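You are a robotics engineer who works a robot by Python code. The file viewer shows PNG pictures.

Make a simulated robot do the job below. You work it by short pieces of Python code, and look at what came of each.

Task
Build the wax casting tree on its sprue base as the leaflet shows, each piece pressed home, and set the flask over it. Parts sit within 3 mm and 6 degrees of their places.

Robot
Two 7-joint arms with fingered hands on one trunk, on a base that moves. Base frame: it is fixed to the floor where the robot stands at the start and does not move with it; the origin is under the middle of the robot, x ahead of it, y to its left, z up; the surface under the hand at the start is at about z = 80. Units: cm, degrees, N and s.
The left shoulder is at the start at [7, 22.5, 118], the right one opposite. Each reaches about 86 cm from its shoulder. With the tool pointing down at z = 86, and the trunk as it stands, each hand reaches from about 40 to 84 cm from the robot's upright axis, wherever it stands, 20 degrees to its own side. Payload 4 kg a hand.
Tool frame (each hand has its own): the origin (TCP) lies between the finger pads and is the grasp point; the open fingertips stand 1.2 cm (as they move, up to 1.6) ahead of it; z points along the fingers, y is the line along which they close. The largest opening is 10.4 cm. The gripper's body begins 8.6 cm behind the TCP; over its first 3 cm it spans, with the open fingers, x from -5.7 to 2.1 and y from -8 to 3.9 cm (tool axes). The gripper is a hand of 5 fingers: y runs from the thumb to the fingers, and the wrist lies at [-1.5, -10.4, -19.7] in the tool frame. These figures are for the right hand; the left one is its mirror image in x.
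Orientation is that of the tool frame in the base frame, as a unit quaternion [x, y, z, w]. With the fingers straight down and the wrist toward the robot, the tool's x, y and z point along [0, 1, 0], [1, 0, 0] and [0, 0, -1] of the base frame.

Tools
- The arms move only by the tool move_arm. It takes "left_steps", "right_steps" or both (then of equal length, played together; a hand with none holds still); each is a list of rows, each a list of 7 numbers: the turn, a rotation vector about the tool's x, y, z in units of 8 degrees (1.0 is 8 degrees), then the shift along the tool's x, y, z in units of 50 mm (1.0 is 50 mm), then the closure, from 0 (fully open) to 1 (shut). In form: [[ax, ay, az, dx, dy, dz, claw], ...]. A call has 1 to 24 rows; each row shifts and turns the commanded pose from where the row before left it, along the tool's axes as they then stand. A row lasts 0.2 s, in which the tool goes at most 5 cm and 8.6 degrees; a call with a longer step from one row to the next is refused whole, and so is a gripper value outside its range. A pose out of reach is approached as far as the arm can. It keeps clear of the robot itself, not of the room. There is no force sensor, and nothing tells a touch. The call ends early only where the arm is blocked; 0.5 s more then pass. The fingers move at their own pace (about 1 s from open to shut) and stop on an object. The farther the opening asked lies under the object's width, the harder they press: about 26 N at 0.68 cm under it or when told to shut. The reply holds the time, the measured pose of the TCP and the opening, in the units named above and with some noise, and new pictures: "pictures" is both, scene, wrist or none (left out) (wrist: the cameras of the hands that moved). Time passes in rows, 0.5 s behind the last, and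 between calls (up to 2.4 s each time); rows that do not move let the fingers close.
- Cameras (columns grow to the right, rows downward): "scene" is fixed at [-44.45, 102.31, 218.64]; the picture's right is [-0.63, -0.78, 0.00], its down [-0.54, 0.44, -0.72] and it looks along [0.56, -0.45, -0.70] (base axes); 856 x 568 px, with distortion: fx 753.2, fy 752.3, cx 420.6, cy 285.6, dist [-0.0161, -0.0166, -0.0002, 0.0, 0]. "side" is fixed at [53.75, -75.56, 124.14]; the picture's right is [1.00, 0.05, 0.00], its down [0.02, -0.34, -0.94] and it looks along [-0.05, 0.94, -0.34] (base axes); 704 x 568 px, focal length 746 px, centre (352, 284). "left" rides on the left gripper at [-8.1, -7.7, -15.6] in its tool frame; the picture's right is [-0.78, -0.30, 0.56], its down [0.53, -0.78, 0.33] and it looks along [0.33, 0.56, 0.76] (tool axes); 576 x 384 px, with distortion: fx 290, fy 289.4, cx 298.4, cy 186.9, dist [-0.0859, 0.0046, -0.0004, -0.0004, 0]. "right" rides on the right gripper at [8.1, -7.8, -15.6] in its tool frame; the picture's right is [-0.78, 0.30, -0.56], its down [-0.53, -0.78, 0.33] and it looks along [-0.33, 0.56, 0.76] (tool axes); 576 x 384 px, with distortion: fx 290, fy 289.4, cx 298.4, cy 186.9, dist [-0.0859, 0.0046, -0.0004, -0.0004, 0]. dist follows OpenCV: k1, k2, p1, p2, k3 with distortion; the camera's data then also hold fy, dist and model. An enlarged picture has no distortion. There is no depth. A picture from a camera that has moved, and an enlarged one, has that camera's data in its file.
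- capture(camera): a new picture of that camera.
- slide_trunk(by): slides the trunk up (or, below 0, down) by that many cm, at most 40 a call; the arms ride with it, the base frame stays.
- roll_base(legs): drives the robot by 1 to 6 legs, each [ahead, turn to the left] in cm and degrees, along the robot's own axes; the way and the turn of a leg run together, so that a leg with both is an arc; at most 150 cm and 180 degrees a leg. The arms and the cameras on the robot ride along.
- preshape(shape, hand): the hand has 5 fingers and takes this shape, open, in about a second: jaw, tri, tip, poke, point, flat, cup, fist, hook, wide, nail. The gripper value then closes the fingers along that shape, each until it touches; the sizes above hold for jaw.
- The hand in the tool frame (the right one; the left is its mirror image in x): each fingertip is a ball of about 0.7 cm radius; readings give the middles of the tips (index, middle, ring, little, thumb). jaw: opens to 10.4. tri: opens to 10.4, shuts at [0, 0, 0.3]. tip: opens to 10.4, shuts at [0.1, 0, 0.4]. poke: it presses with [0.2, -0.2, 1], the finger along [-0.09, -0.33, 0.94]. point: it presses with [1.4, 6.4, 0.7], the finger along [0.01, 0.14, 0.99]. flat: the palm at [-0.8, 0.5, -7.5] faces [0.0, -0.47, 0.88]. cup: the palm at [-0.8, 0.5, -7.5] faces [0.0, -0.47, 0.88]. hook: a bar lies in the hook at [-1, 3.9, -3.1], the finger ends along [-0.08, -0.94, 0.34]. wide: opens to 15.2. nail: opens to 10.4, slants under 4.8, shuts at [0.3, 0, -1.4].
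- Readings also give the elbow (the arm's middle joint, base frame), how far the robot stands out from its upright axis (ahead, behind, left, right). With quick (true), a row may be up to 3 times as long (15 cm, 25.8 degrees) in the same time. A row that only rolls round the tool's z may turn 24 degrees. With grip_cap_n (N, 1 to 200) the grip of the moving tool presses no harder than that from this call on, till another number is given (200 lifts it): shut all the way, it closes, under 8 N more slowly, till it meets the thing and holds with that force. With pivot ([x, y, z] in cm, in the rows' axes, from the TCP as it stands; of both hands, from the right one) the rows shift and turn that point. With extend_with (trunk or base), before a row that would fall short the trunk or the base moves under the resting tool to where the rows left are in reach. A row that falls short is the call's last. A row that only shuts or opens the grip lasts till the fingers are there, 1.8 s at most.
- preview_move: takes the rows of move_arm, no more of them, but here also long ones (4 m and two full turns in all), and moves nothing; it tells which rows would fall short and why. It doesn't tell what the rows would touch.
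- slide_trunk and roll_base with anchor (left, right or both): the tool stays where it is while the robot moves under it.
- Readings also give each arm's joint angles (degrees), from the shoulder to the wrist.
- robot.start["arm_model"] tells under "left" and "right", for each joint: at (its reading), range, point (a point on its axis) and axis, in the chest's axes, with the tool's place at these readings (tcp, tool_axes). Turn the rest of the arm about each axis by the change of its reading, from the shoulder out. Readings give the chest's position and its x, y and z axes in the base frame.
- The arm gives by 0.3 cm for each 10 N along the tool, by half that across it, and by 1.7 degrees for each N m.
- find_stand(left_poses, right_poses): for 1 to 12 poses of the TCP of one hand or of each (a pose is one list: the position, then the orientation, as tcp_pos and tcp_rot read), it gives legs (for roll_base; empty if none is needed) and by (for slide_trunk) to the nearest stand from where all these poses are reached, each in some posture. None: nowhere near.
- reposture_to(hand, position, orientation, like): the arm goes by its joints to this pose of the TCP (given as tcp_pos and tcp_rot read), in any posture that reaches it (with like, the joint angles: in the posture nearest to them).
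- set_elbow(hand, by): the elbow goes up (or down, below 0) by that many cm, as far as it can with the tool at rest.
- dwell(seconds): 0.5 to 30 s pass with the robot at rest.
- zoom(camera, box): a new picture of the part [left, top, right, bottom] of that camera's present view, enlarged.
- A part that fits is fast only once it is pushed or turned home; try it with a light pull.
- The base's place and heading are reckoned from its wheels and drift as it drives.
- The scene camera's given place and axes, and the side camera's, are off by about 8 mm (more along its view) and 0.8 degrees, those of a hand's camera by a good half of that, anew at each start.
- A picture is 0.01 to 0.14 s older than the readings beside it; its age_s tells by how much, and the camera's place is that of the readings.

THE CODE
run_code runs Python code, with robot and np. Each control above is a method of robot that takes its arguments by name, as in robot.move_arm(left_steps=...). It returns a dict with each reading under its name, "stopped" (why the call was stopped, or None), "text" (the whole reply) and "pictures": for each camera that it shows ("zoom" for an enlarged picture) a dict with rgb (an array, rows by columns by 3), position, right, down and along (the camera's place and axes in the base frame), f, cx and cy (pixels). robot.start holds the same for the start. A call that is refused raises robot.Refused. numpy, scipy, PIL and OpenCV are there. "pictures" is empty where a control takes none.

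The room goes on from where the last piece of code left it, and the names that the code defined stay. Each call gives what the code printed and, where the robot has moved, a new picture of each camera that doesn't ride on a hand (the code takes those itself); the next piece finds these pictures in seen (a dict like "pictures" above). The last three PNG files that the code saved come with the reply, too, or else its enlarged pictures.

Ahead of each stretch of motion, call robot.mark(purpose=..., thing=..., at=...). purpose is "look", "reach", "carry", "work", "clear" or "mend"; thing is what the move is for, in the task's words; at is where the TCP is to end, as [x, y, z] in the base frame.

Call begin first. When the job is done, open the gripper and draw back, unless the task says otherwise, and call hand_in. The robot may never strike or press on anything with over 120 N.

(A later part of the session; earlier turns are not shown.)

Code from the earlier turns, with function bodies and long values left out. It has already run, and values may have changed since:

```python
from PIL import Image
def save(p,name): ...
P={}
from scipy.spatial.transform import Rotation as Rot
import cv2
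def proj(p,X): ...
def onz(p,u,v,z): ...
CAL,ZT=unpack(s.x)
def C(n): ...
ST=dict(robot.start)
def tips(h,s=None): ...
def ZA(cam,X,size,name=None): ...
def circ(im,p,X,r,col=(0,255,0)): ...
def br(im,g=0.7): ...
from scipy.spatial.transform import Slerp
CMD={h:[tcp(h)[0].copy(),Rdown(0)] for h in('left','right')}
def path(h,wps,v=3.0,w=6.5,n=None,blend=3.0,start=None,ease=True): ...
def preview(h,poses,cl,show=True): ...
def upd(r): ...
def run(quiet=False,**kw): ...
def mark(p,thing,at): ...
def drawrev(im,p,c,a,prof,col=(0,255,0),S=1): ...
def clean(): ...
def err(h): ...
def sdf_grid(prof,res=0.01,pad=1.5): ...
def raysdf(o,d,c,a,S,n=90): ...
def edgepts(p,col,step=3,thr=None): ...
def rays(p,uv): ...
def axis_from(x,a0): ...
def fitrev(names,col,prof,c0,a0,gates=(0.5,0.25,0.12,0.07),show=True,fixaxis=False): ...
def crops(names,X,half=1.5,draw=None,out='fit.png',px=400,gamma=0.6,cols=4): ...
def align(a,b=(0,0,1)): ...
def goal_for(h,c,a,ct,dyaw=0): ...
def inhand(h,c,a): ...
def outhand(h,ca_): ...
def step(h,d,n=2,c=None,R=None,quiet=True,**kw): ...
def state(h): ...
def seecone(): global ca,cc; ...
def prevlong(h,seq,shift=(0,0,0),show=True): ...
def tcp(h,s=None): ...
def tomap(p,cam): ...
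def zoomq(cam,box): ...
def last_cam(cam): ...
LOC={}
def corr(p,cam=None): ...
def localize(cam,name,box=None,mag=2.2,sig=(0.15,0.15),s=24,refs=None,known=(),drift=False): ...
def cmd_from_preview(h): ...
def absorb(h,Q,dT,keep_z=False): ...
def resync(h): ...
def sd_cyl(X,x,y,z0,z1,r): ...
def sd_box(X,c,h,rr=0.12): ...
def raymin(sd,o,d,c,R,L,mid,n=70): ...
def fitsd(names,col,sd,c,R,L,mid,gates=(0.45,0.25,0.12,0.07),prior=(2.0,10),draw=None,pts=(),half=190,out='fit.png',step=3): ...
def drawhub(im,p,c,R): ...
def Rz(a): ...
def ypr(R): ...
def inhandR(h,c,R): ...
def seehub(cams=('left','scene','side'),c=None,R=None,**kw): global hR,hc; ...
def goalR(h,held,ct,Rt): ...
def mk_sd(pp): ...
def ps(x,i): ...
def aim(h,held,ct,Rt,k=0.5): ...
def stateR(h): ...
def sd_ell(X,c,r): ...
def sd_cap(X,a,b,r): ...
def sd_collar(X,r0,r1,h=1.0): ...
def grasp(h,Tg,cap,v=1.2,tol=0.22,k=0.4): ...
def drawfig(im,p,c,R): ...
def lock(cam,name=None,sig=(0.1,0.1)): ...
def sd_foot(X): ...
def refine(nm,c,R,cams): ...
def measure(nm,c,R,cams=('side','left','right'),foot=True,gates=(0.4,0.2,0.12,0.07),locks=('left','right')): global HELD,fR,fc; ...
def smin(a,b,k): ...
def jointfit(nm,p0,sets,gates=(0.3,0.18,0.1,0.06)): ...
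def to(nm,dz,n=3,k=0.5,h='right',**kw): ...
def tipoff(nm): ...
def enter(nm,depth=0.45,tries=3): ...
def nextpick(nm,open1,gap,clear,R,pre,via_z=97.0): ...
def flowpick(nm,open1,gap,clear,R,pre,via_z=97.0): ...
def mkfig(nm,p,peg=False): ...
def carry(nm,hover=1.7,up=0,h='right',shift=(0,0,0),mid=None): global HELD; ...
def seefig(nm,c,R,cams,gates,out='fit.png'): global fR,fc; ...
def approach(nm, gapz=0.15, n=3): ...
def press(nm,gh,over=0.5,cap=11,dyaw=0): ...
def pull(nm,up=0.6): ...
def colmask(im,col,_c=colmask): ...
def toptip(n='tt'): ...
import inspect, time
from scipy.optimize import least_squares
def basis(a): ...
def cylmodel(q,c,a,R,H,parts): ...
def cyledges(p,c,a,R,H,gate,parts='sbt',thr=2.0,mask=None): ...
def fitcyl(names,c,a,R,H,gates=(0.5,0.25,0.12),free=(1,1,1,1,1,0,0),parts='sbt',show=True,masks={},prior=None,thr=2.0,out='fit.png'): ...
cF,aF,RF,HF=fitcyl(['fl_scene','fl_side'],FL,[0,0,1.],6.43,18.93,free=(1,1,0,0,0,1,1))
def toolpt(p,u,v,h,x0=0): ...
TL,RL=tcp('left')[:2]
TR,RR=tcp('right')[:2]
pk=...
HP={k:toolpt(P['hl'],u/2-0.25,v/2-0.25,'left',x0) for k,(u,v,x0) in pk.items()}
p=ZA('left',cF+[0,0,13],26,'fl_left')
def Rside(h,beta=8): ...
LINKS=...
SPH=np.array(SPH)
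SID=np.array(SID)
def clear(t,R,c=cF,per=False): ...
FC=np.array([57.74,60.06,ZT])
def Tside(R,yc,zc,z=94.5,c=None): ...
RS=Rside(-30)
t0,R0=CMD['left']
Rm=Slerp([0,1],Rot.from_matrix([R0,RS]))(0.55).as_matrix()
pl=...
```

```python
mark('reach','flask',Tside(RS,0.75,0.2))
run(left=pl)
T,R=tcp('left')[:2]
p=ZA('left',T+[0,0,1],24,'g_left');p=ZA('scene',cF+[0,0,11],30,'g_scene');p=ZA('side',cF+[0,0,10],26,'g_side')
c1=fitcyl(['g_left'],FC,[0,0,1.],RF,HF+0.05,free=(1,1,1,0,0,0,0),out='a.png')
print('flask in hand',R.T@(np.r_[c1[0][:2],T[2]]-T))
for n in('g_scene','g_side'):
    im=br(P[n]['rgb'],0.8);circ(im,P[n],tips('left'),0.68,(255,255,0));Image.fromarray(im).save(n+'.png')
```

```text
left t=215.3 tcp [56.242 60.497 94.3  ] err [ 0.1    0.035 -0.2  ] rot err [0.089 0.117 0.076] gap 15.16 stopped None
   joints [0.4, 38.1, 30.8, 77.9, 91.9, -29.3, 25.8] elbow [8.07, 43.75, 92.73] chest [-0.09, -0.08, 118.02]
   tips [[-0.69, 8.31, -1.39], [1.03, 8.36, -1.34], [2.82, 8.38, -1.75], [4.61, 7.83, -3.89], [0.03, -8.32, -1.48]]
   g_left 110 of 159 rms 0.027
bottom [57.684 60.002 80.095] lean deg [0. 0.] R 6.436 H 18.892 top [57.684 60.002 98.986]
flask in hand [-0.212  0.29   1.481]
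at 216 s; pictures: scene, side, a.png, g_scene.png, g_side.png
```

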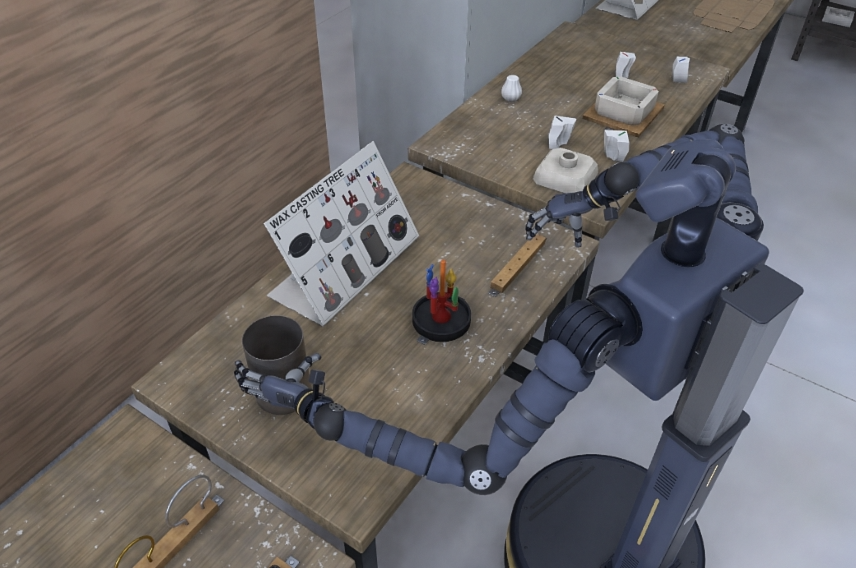

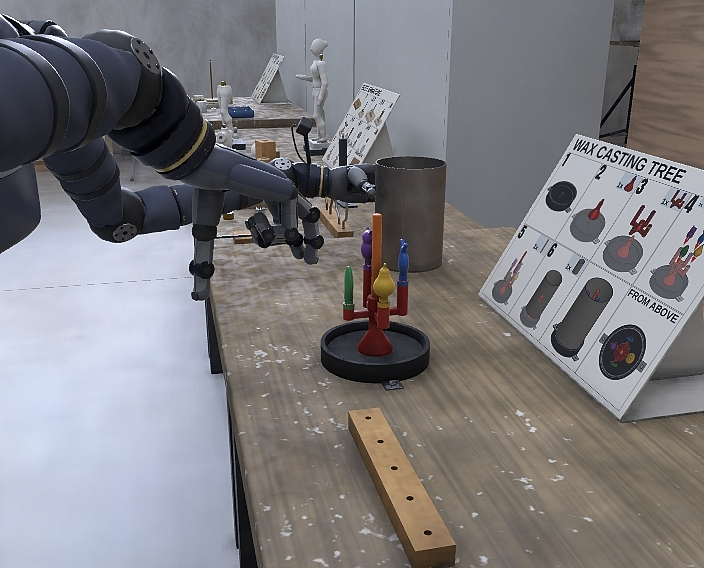

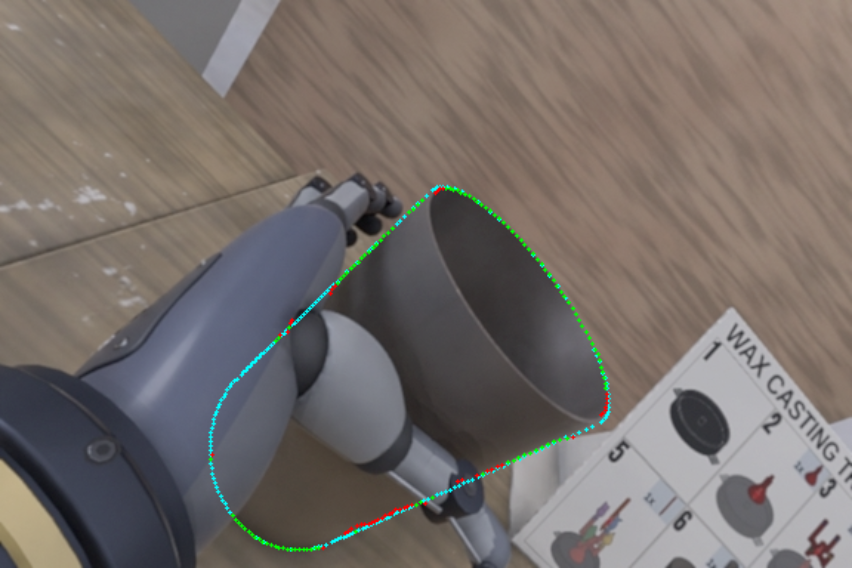

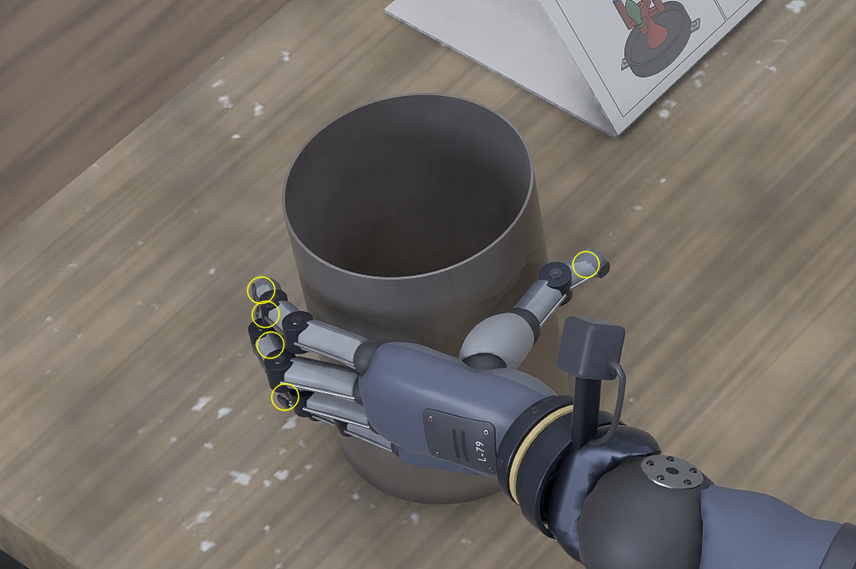

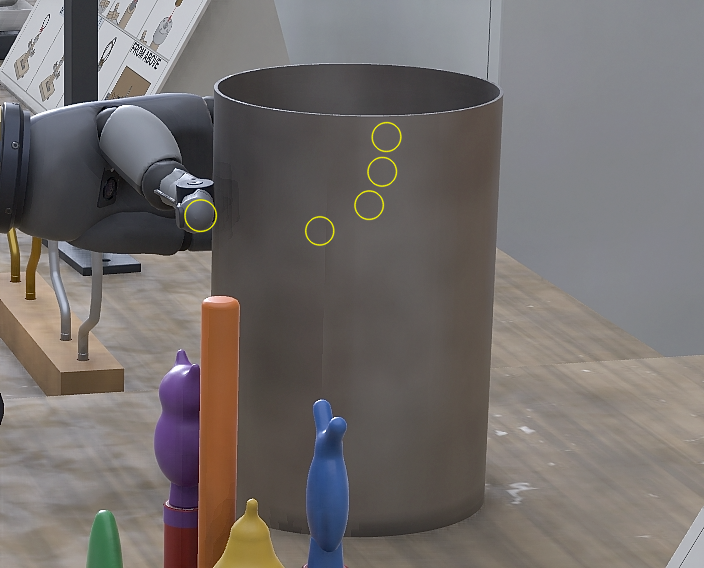

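```python
T,R=tcp('left')[:2]
FC=np.array([57.68,60.0,ZT])
Tg=Tside(RS,0.72,0.22,94.3)
print(Tg-T,clear(Tg,RS,FC,True))
d=(Tg-T)*0.95
t0=CMD['left'][0].copy()
poses=[(t0+d*s,RS) for s in(0.4,0.8,1,1,1,1,1,1,1,1)];cl=[0,0,0,0.04,0.08,0.12,0.16,0.2,0.24,0.24]
mark('reach','flask',Tg)
run(left=(poses,cl),grip_cap_n=24)
T,R=tcp('left')[:2]
p=ZA('left',T+[0,0,1],24,'g_left');p=ZA('scene',cF+[0,0,11],30,'g_scene');p=ZA('side',cF+[0,0,10],26,'g_side')
c1=fitcyl(['g_left'],FC,[0,0,1.],RF,HF+0.05,free=(1,1,1,0,0,0,0),out='a.png')
print('flask in hand',R.T@(np.r_[c1[0][:2],T[2]]-T))
c2=fitcyl(['g_scene','g_side'],cF,[0,0,1.],RF,HF+0.05,free=(1,1,1,1,1,0,0),out='b.png')
```

```text
[ 0.889 -1.012  0.   ] [0.058 0.307 0.689 0.875 0.66  0.869 1.307 1.636 5.856 8.756]
left t=219.5 tcp [57.04  59.575 94.31 ] err [ 0.052  0.074 -0.19 ] rot err [0.078 0.031 0.251] gap 13.11 stopped None
   joints [1.0, 38.0, 29.1, 78.9, 89.5, -27.6, 28.5] elbow [8.48, 43.47, 92.58] chest [-0.09, -0.02, 118.02]
   tips [[-0.63, 7.04, -0.59], [1.12, 7.22, -0.54], [2.73, 7.14, -0.63], [4.29, 6.57, -2.54], [0.01, -6.46, -0.23]]
   g_left 90 of 148 rms 0.027
bottom [57.834 59.622 80.036] lean deg [0. 0.] R 6.436 H 18.892 top [57.834 59.622 98.928]
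flask in hand [-0.093  0.435  0.66 ]
   g_scene 119 of 187 rms 0.023
   g_side 173 of 185 rms 0.019
bottom [57.721 59.413 80.034] lean deg [-0.088 -0.132] R 6.436 H 18.892 top [57.692 59.369 98.926]
at 220 s; pictures: scene, side, a.png, b.png
```

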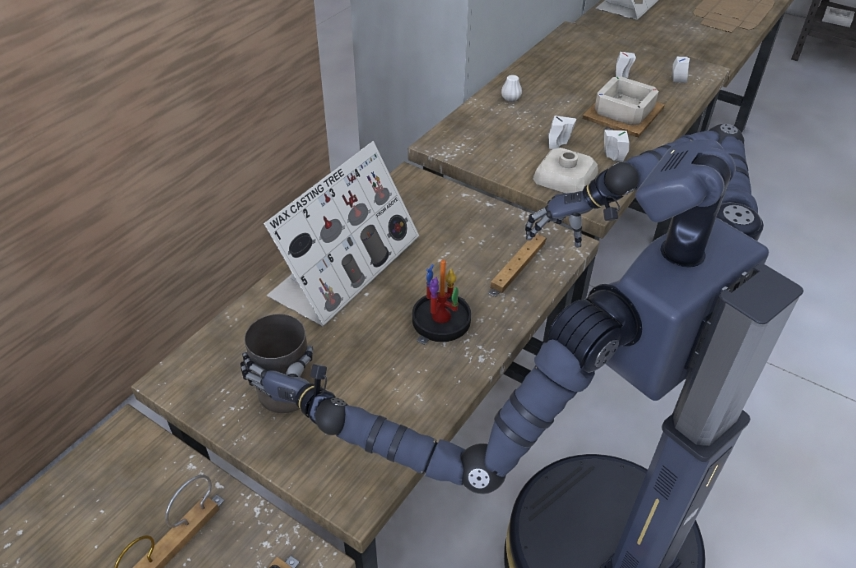

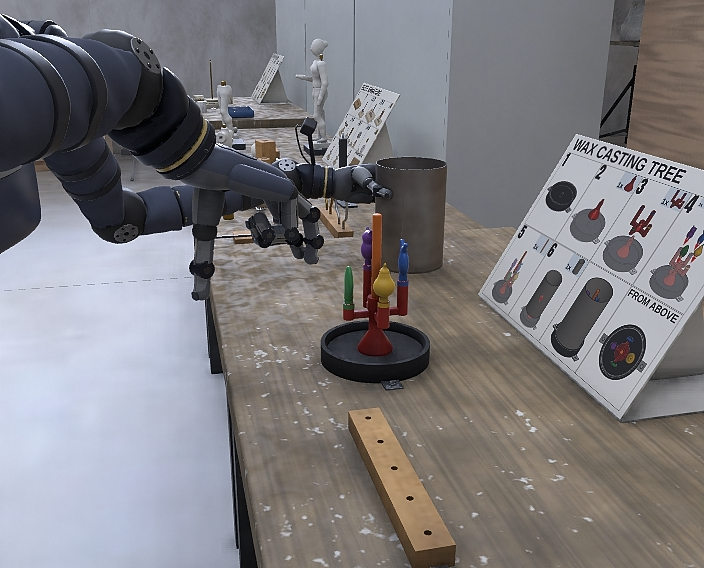

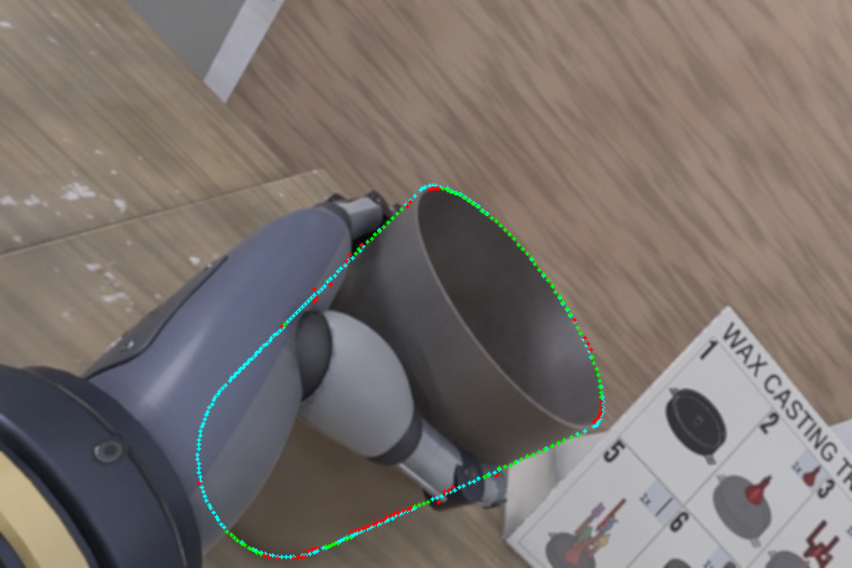

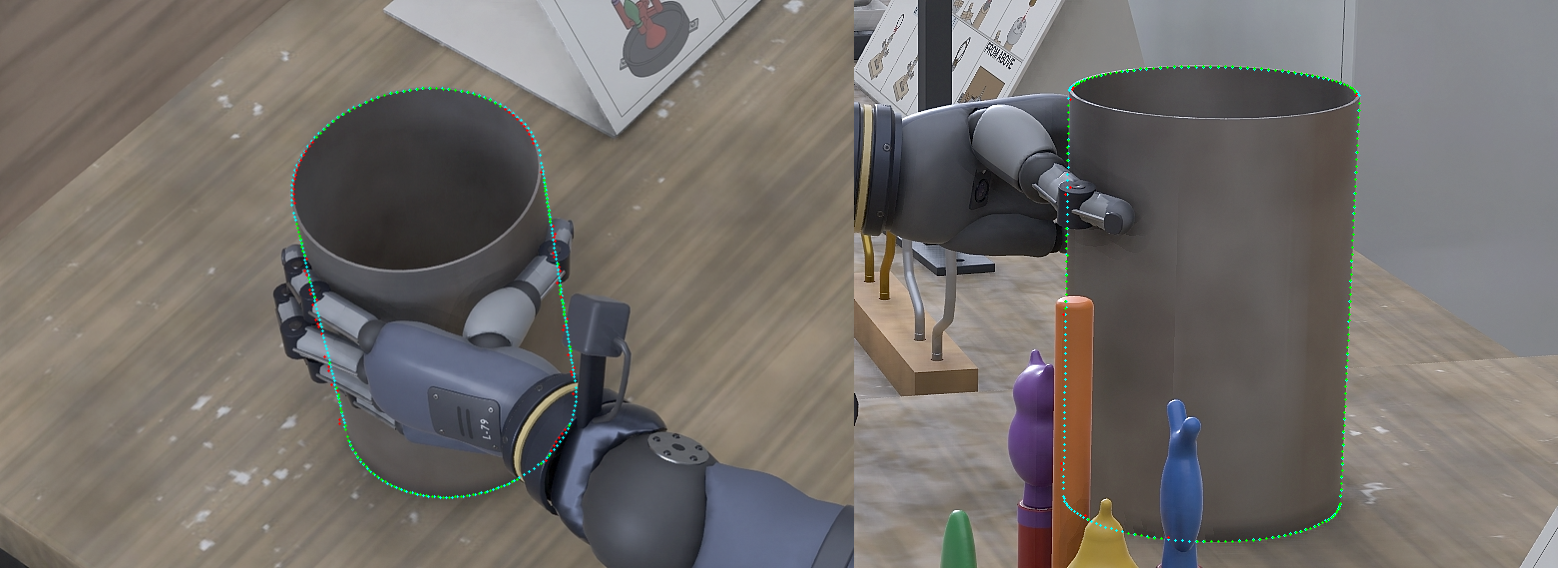

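```python
def seeflask(c,a,cams=('side','scene'),gates=(0.6,0.3,0.12),size=27,out='fit.png',parts='sbt',tag='F_'):
    for cam in cams:ZA(cam,np.array(c)+9.5*np.array(a),size+(4 if cam!='side' else 0),tag+cam)
    c,a,_,_=fitcyl([tag+k for k in cams],c,a,RF,HF,gates=gates,free=(1,1,1,1,1,0,0),out=out,parts=parts)
    return c,a
HF=18.9
T,R=tcp('left')[:2];cG,aG=c2[0].copy(),np.array([0,0,1.])
FH=(R.T@(cG-T),R.T@aG);print(FH)
def flasknow():
    T,R=tcp('left')[:2];return T+R@FH[0],R@FH[1]
t0=CMD['left'][0].copy()
mark('carry','flask',[51.5,17.2,95.7])
run(left=([(t0+[0,0,s],RS) for s in(0.3,0.9,1.8,2.6,3.0)],[0.3]*5))
c,a=flasknow();print('expected',c,np.degrees(a[:2]))
cN,aN=seeflask(c,a)
T,R=tcp('left')[:2];print('in hand',R.T@(cN-T),R.T@aN)
```

```text
(array([14.04 ,  0.184,  2.668]), array([-0.99 ,  0.001, -0.14 ]))
left t=222.6 tcp [56.95  59.605 97.42 ] err [-0.038  0.104 -0.08 ] rot err [0.006 0.14  0.003] gap 12.52 stopped None
   joints [-0.7, 41.4, 29.0, 83.0, 84.3, -27.6, 38.6] elbow [7.7, 44.9, 93.63] chest [-0.08, 0.1, 117.87]
   tips [[-0.46, 6.8, -0.49], [1.28, 6.82, -0.26], [2.93, 6.7, -0.59], [4.5, 6.04, -2.15], [-0.05, -6.68, -0.31]]
expected [57.603 59.422 83.143] [0.109 0.072]
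   F_side 195 of 203 rms 0.015
   F_scene 129 of 174 rms 0.025
bottom [56.448 59.206 82.818] lean deg [ 4.155 -0.688] R 6.436 H 18.900 top [ 57.818  58.979 101.667]
in hand [14.489 -0.58   1.831] [-0.997  0.025 -0.073]
at 223 s; pictures: scene, side, fit.png
```

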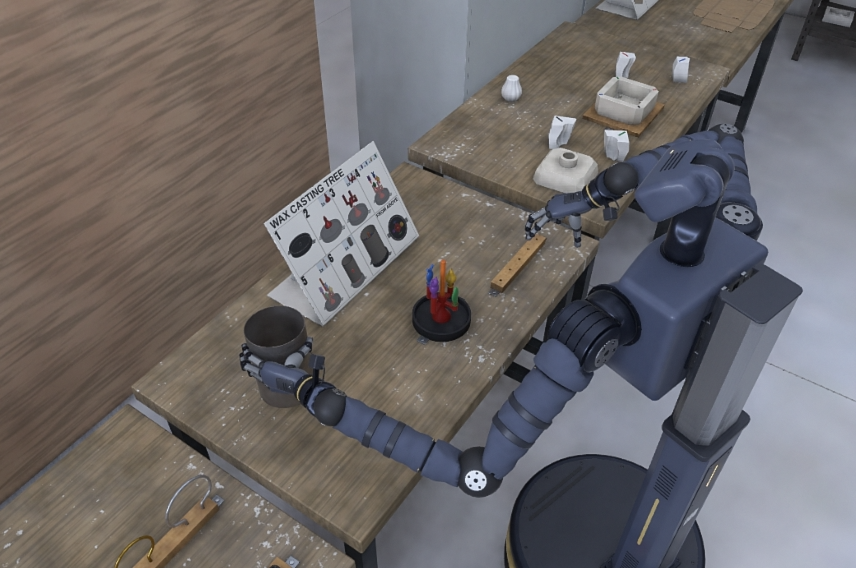

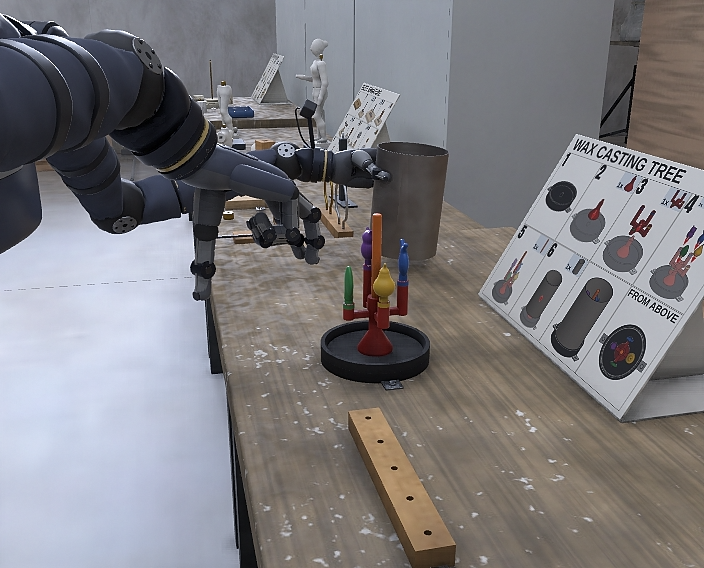

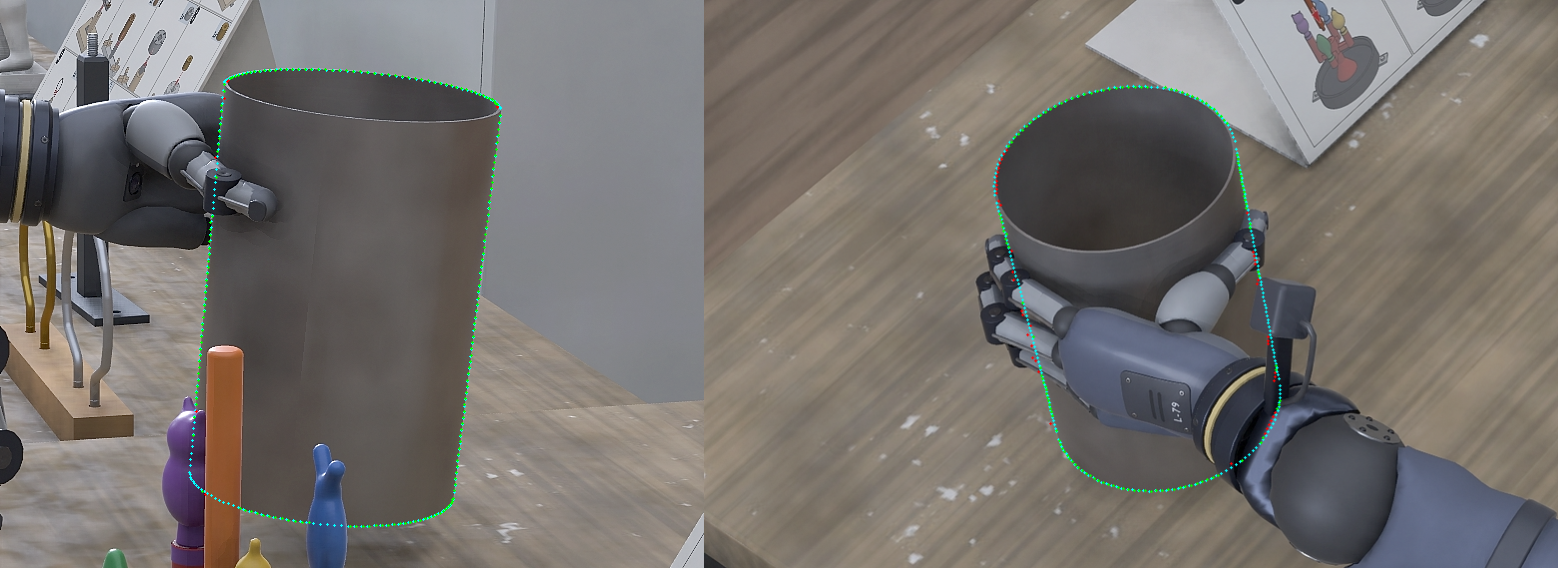

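```python
for i in range(4):
    r=robot.capture(camera='left');upd(r)
    print('t',r.get('time_s'),r.get('left_fingertips'),r.get('left_finger_gap'))
    cN,aN=seeflask(cN,aN,gates=(0.3,0.12))
    time.sleep(1.0)
save(r['pictures']['left'],'left_now.png')
print(r['text'])
```

```text
t None None None
   F_side 191 of 204 rms 0.018
   F_scene 124 of 173 rms 0.027
bottom [56.122 59.336 82.642] lean deg [ 5.8   -1.367] R 6.436 H 18.900 top [ 58.035  58.885 101.439]
t None None None
   F_side 188 of 204 rms 0.017
   F_scene 136 of 171 rms 0.028
bottom [56.058 59.337 82.617] lean deg [ 6.12  -1.311] R 6.436 H 18.900 top [ 58.077  58.904 101.403]
t None None None
   F_side 187 of 204 rms 0.013
   F_scene 108 of 168 rms 0.032
bottom [56.08  59.34  82.585] lean deg [ 6.08  -1.272] R 6.436 H 18.900 top [ 58.085  58.921 101.373]
t None None None
   F_side 192 of 206 rms 0.019
   F_scene 134 of 167 rms 0.029
bottom [55.965 59.346 82.562] lean deg [ 6.641 -1.356] R 6.436 H 18.900 top [ 58.155  58.899 101.329]
taken
at 232 s; pictures: fit.png, left_now.png
```

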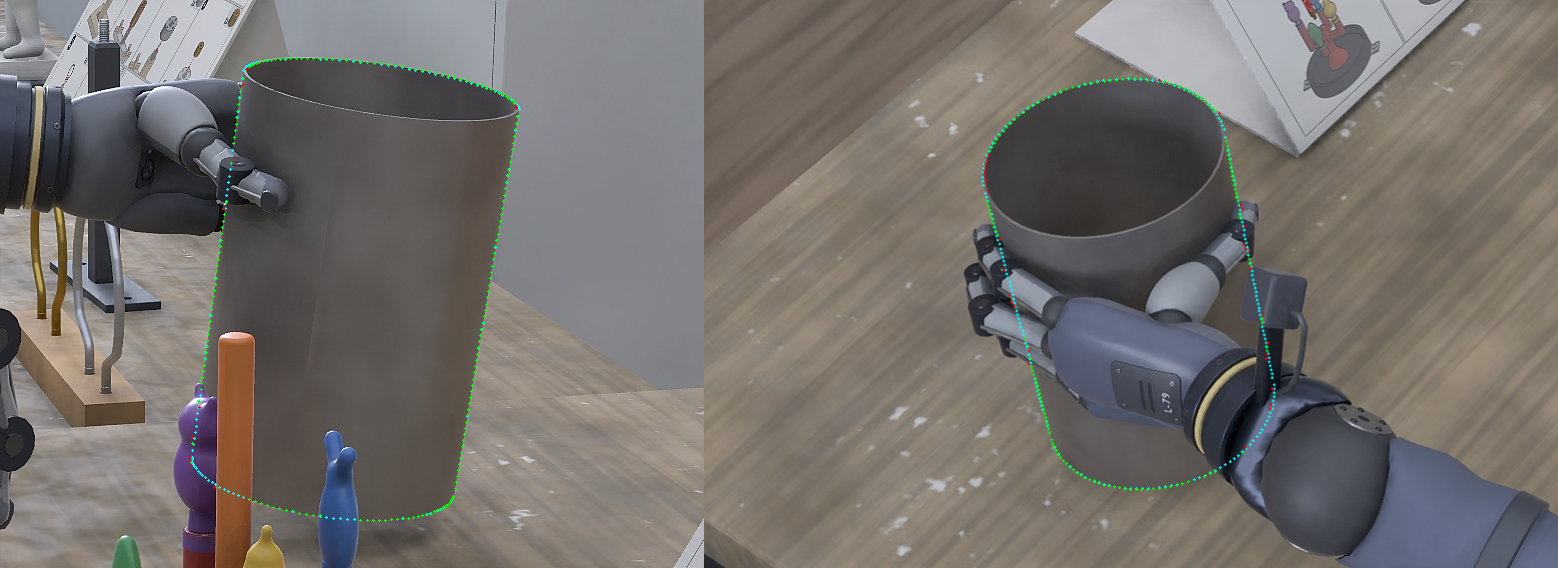

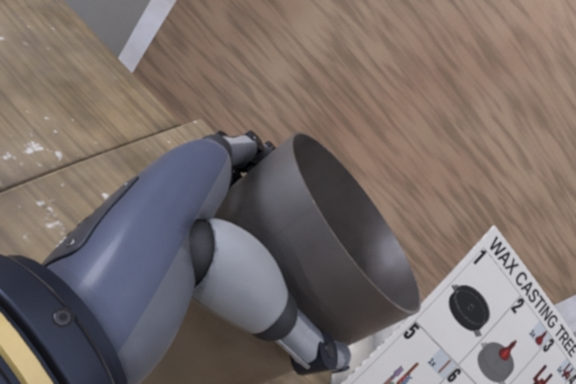

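```python
BASE=np.array([52.37,16.89,81.43])
T,R=tcp('left')[:2];FH=(R.T@(cN-T),R.T@aN);print(FH)
def handfor(c,h,a=(0,0,1.)):
    Rn=Rside(h);Rt=align(Rn@FH[1],np.array(a,float))@Rn
    return np.array(c)-Rt@FH[0],Rt
W1=handfor([56.8,58.5,88],-31);W2=handfor([53.8,35,103],-48);W3=handfor([52.37,16.89,103],-60)
pl=path('left',[(*W1,0.3),(*W2,0.3),(*W3,0.3)],v=2.7,w=4,blend=5)
for t,Rr_ in pl[0]:
    c=t+Rr_@FH[0];print(c,np.degrees((Rr_@FH[1])[:2]),'dist %.1f'%np.linalg.norm(c[:2]-BASE[:2]))
print(len(pl[0]))
Wd=handfor([52.37,16.89,80.8],-60);Wm=handfor([52.37,16.89,92],-60)
txt=prevlong('left',pl[0][2::3]+[W3,Wm,Wd])
```

```text
(array([14.812, -0.7  ,  1.383]), array([-0.999,  0.036, -0.029]))
[56.127 59.156 83.255] [ 5.745 -1.2  ] dist 42.4
[56.289 59.    84.381] [ 4.366 -0.92 ] dist 42.3
[56.467 58.607 85.924] [ 2.644 -0.567] dist 41.9
[56.46  57.406 87.526] [ 1.538 -0.343] dist 40.7
[56.42  55.946 89.294] [ 0.437 -0.102] dist 39.3
[56.242 54.091 90.811] [0. 0.] dist 37.4
[55.974 51.979 92.159] [0. 0.] dist 35.3
[55.705 49.867 93.506] [0. 0.] dist 33.1
[55.436 47.756 94.853] [-0.  0.] dist 31.0
[55.167 45.645 96.2  ] [-0.  0.] dist 28.9
[54.897 43.535 97.547] [-0. -0.] dist 26.8
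[54.626 41.425 98.895] [-0. -0.] dist 24.6
[ 54.356  39.316 100.242] [ 0. -0.] dist 22.5
[ 54.096  37.145 101.379] [-0.  0.] dist 20.3
[ 53.853  34.884 102.217] [ 0. -0.] dist 18.1
[ 53.626  32.534 102.755] [-0.  0.] dist 15.7
[ 53.415  30.096 102.993] [-0.  0.] dist 13.2
[ 53.217  27.588 103.   ] [ 0. -0.] dist 10.7
[ 53.019  25.079 103.   ] [-0.  0.] dist 8.2
[ 52.821  22.573 103.   ] [-0.  0.] dist 5.7
[ 52.646  20.368 103.   ] [0. 0.] dist 3.5
[ 52.513  18.686 103.   ] [ 0. -0.] dist 1.8
[ 52.421  17.527 103.   ] [0. 0.] dist 0.6
[ 52.37  16.89 103.  ] [-0. -0.] dist 0.0
24
    every row is in reach
at 235 s; pictures: scene, side
```

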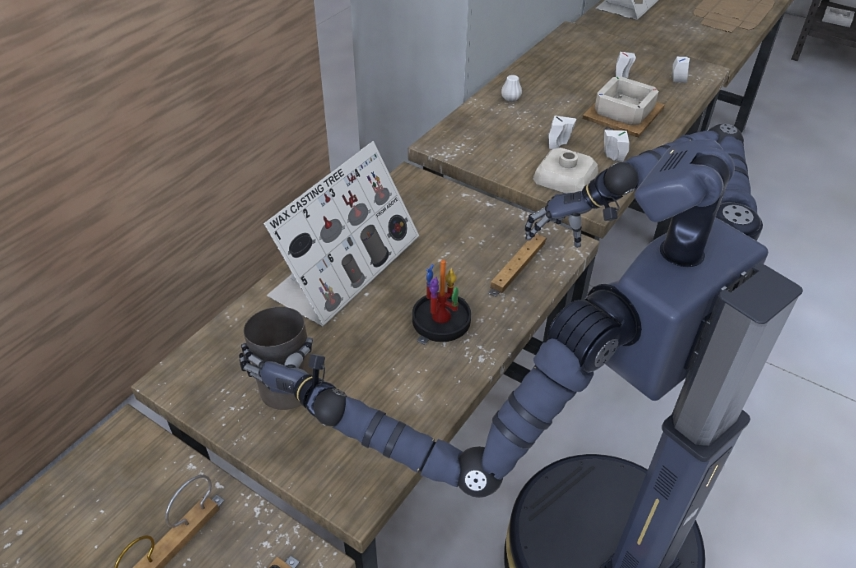

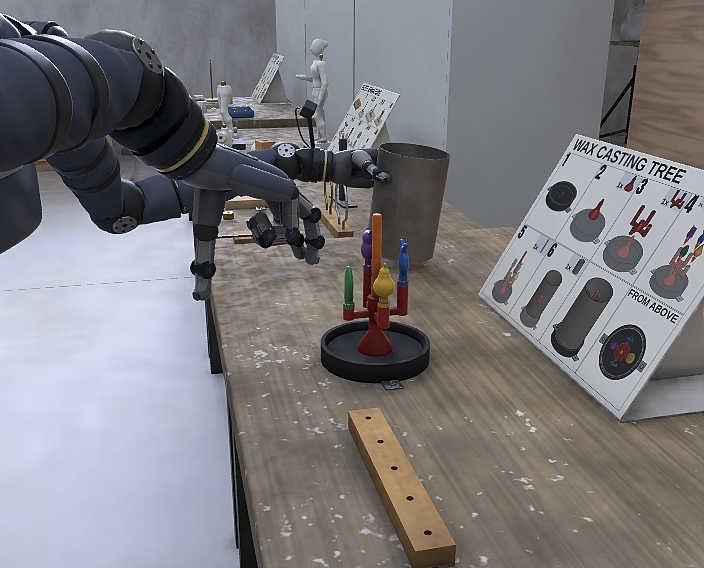

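```python
cN,aN=seeflask(cN,aN,gates=(0.35,0.12),out='a.png')
T,R=tcp('left')[:2];FH=(R.T@(cN-T),R.T@aN);print(FH)
if cN[2]>82.25 and np.degrees(np.hypot(*aN[:2]))<9.5:
    W1=handfor([56.8,58.5,88],-31);W2=handfor([53.8,35,103],-48);W3=handfor([52.37,16.89,103],-60)
    pl=path('left',[(*W1,0.3),(*W2,0.3),(*W3,0.3)],v=2.7,w=4,blend=5,n=24)
    mark('carry','flask',handfor(BASE,-60)[0])
    run(left=pl)
    c,a=flasknow();print('expected',c,np.degrees(a[:2]))
    cN,aN=seeflask(c,a,gates=(1.0,0.5,0.25,0.12))
    T,R=tcp('left')[:2];print('in hand',R.T@(cN-T),R.T@aN)
```

```text
F_side 188 of 200 rms 0.013
   F_scene 90 of 158 rms 0.035
bottom [55.484 59.481 82.511] lean deg [ 8.657 -2.168] R 6.436 H 18.900 top [ 58.339  58.766 101.18 ]
(array([14.931, -0.823,  0.912]), array([-0.999,  0.042,  0.009]))
left t=243.0 tcp [ 52.072  17.91  117.87 ] err [ 0.051  0.019 -0.074] rot err [-0.231 -0.154  0.172] gap 10.67 stopped None
   joints [16.8, 30.4, 2.3, 136.4, 38.0, -53.2, 97.7] elbow [16.62, 39.41, 91.23] chest [-0.23, -0.22, 117.92]
   tips [[-0.59, 5.93, 0.17], [1.15, 6.01, 0.28], [2.85, 6.1, -0.03], [4.26, 5.8, -1.91], [0.01, -6.16, 0.07]]
expected [ 52.465  16.849 102.931] [-0.155  0.231]
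   F_side 44 of 82 rms 0.027
   F_scene 36 of 89 rms 0.030
bottom [ 52.867  17.868 102.749] lean deg [-4.205  0.658] R 6.436 H 18.900 top [ 51.48   18.085 121.596]
in hand [15.14   0.031  0.233] [-0.999 -0.016 -0.033]
at 243 s; pictures: scene, side, a.png, fit.png
```

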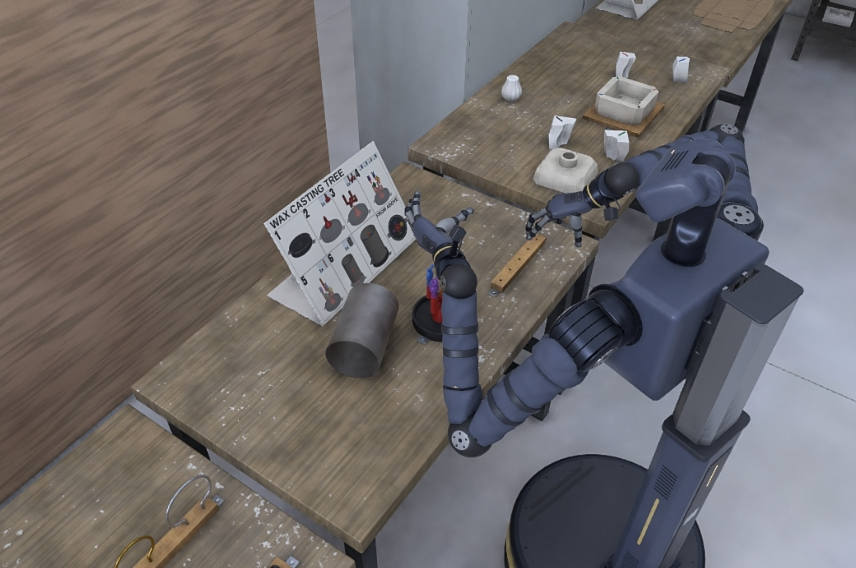

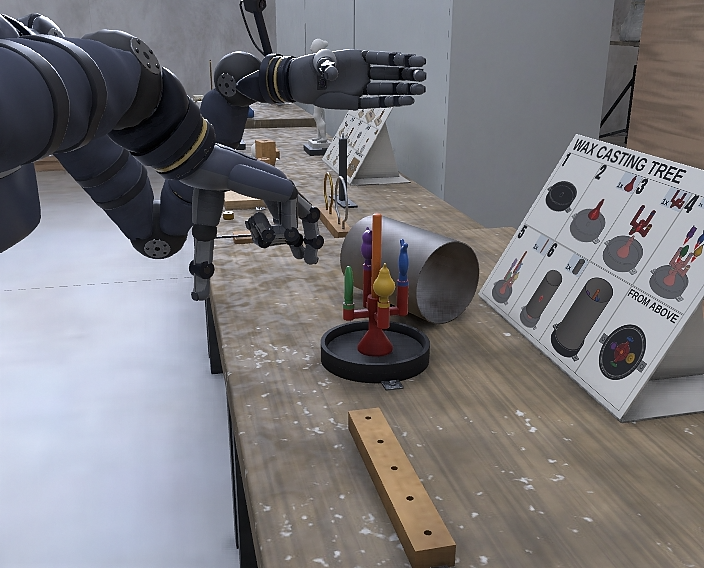

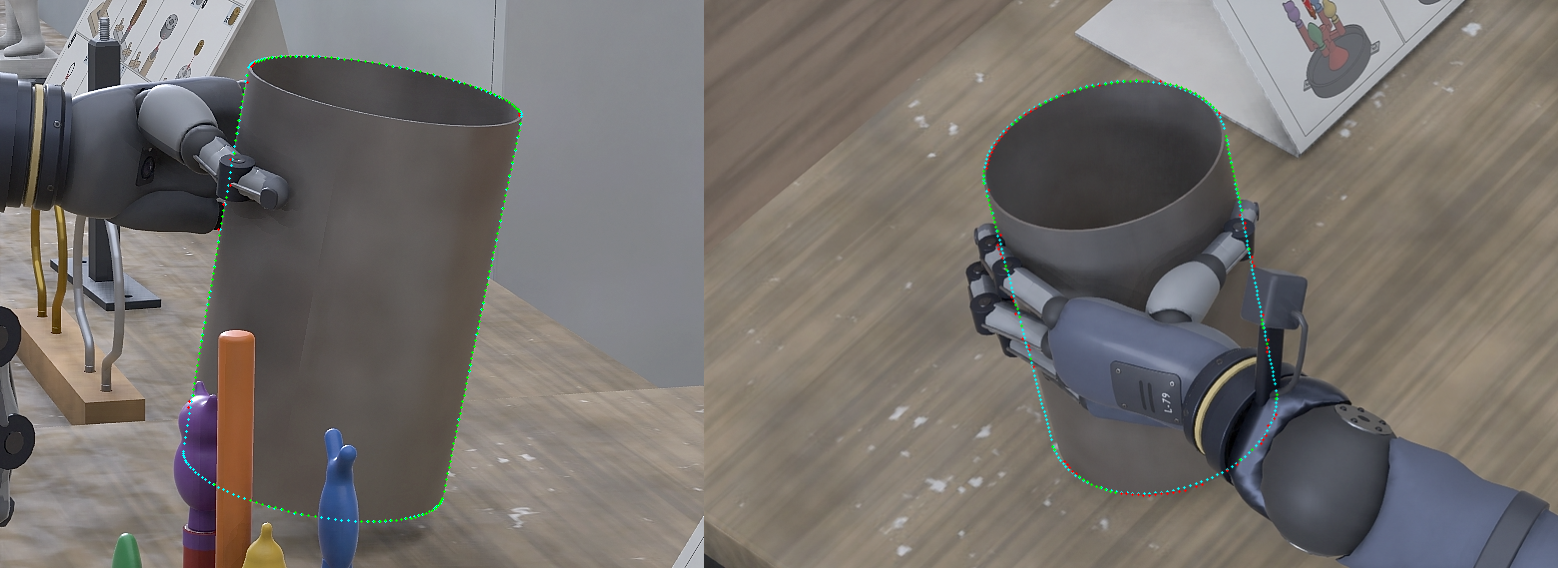

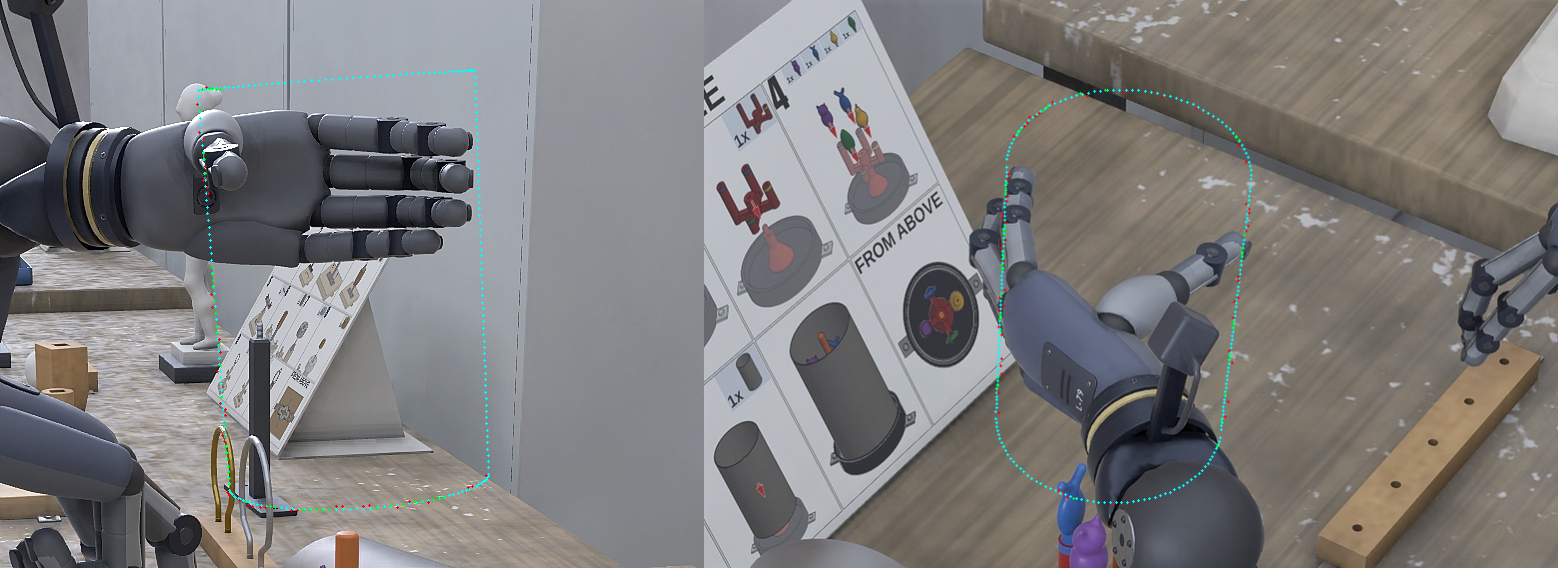

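```python
pa=robot.capture(camera='scene')['pictures']['scene'];pb=robot.capture(camera='side')['pictures']['side']
p=ZA('scene',[56,38,86],42,'L_scene');save(p,'a.png')
p=ZA('side',[56,38,86],30,'L_side');save(p,'b.png')
pc=robot.capture(camera='right')['pictures']['right'];save(pc,'c.png')
print('diff',np.abs(pa['rgb'][270:390,310:410].astype(float)-seen['scene']['rgb'][270:390,310:410]).mean())
```

```text
diff 3.965472222222222
at 247 s; pictures: a.png, b.png, c.png
```

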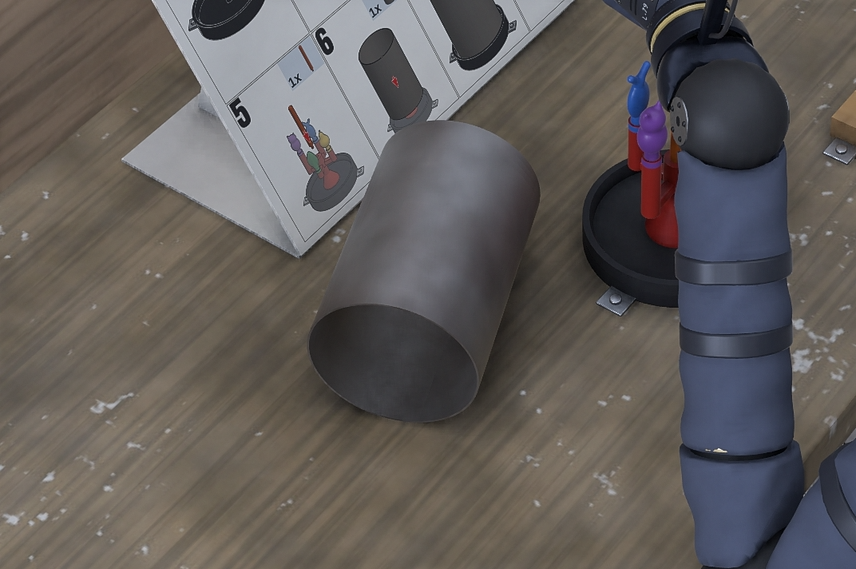

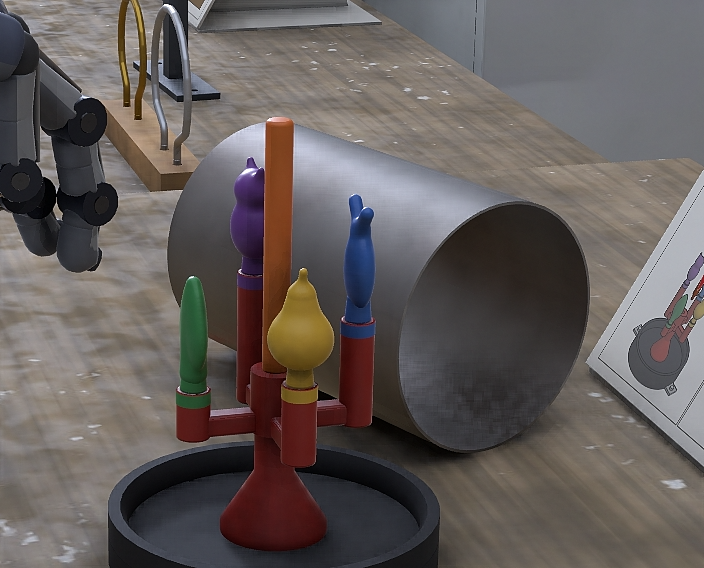

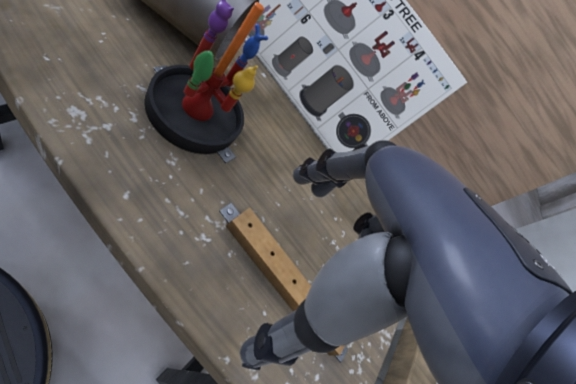

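```python
def fitcyl2(names,c,a,gates=(0.5,0.25,0.12),parts='sbt',out='fit.png',thr=2.0,show=True,prior=0.02):
    c=np.array(c,float);a=np.array(a,float)/np.linalg.norm(a)
    pp=lambda n:parts[n] if isinstance(parts,dict) else parts
    for g in gates:
        u,v,_=basis(a);m=c+a*HF/2
        def unp(x):
            aa=a+0.1*(x[3]*u+x[4]*v);aa/=np.linalg.norm(aa);return m+x[:3]-aa*HF/2,aa
        E={n:cyledges(P[n],c,a,RF,HF,g,pp(n),thr) for n in names};Qs={n:C(n) for n in names}
        def res(x,n):
            e=E[n]
            if not len(e):return np.zeros(0)
            X,_,_=cylmodel(Qs[n],*unp(x),RF,HF,pp(n));uv=proj(Qs[n],X[e[:,0].astype(int)]);return ((uv-e[:,1:3])*e[:,3:5]).sum(1)*e[:,5]
        s=least_squares(lambda x:np.concatenate([res(x,n) for n in names]+[x*prior]),np.zeros(5),loss='cauchy',f_scale=g/5,max_nfev=20);RS_={n:res(s.x,n) for n in names};c,a=unp(s.x)
    ims=[];txt=''
    for n in names:
        k=abs(RS_[n])<0.06;txt+=' %s %d/%d'%(n,k.sum(),len(k))
        if show:
            im=br(P[n]['rgb'],0.8).copy();X,_,_=cylmodel(Qs[n],c,a,RF,HF,pp(n))
            for w in proj(Qs[n],X):cv2.circle(im,(int(round(w[0])),int(round(w[1]))),1,(0,255,255),-1) if abs(w).max()<5000 else None
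            for e,kk in zip(E[n],k):cv2.circle(im,(int(round(e[1])),int(round(e[2]))),1,(0,255,0) if kk else (255,0,0),-1)
            ims.append(cv2.resize(im,(int(im.shape[1]*568/im.shape[0]),568)))
    if show:Image.fromarray(np.concatenate(ims,1)).save(out)
    print('end0',c,'axis',a,'end1',c+HF*a,txt)
    return c,a
e0=onz(C('L_scene'),393,362,ZT+RF);e1=onz(C('L_side'),494,326,ZT+RF);print(e0,e1,np.linalg.norm(e1-e0))
cL,aL=fitcyl2(['L_scene','L_side'],e0,e1-e0,gates=(1,0.5,0.25,0.12))
print('heading',np.degrees(np.arctan2(aL[1],aL[0])))
ZA('scene',cL+aL*9.45,22,'L2_scene');ZA('side',cL+aL*9.45,21,'L2_side')
cL2,aL2=fitcyl2(['L2_scene','L2_side'],cL,aL,gates=(0.25,0.12),show=False)
def unwrap(n,c,a,inner=False):
    q=C(n);u,v,a=basis(a);th=np.radians(np.arange(360));hs=np.linspace(0.2,HF-0.2,170)
    N=np.cos(th)[:,None]*u+np.sin(th)[:,None]*v;X=c+hs[:,None,None]*a+RF*N[None]
    uv=proj(q,X.reshape(-1,3)).reshape(170,360,2).astype(np.float32);d=q['position']-X;d/=np.linalg.norm(d,axis=2,keepdims=True)
    vis=(d*N[None]).sum(2)>0.2
    im=cv2.remap(cv2.GaussianBlur(P[n]['rgb'].astype(np.float32),(0,0),1.5),uv[...,0],uv[...,1],cv2.INTER_LINEAR)
    return im[::-1],vis[::-1]
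rows=[]
for n,c,a in [('fl_scene',cF,[0,0,1.]),('g_side',c2[0],[0,0,1.]),('L2_scene',cL2,aL2),('L2_side',cL2,aL2)]:
    im,vis=unwrap(n,c,np.array(a));ch=(im[...,0]-im[...,2])/(im.sum(2)+1)*3;lum=np.log(im.mean(2)+1)
    md=np.median(ch[vis]);A=np.clip(128+(ch-md)*900,0,255)*vis
    l2=lum-np.median(lum,axis=0,keepdims=True);B=np.clip(128+l2*700,0,255)*vis
    rows.append(np.concatenate([np.clip(im*1.8,0,255)*vis[...,None],np.stack([A]*3,2),np.stack([B]*3,2)],1))
Image.fromarray(np.concatenate(rows,0).astype(np.uint8)).resize((1620,1020)).save('unw.png')
```

```text
[51.126 44.679 86.481] [62.906 30.443 86.481] 18.477783913405148
end0 [51.008 44.743 86.536] axis [ 0.633 -0.775 -0.003] end1 [62.963 30.104 86.487]  L_scene 188/229 L_side 176/213
heading -50.763967894371504
end0 [51.021 44.724 86.535] axis [ 0.632 -0.775 -0.002] end1 [62.966 30.077 86.49 ]  L2_scene 189/207 L2_side 173/206
at 249 s; pictures: fit.png, unw.png
```

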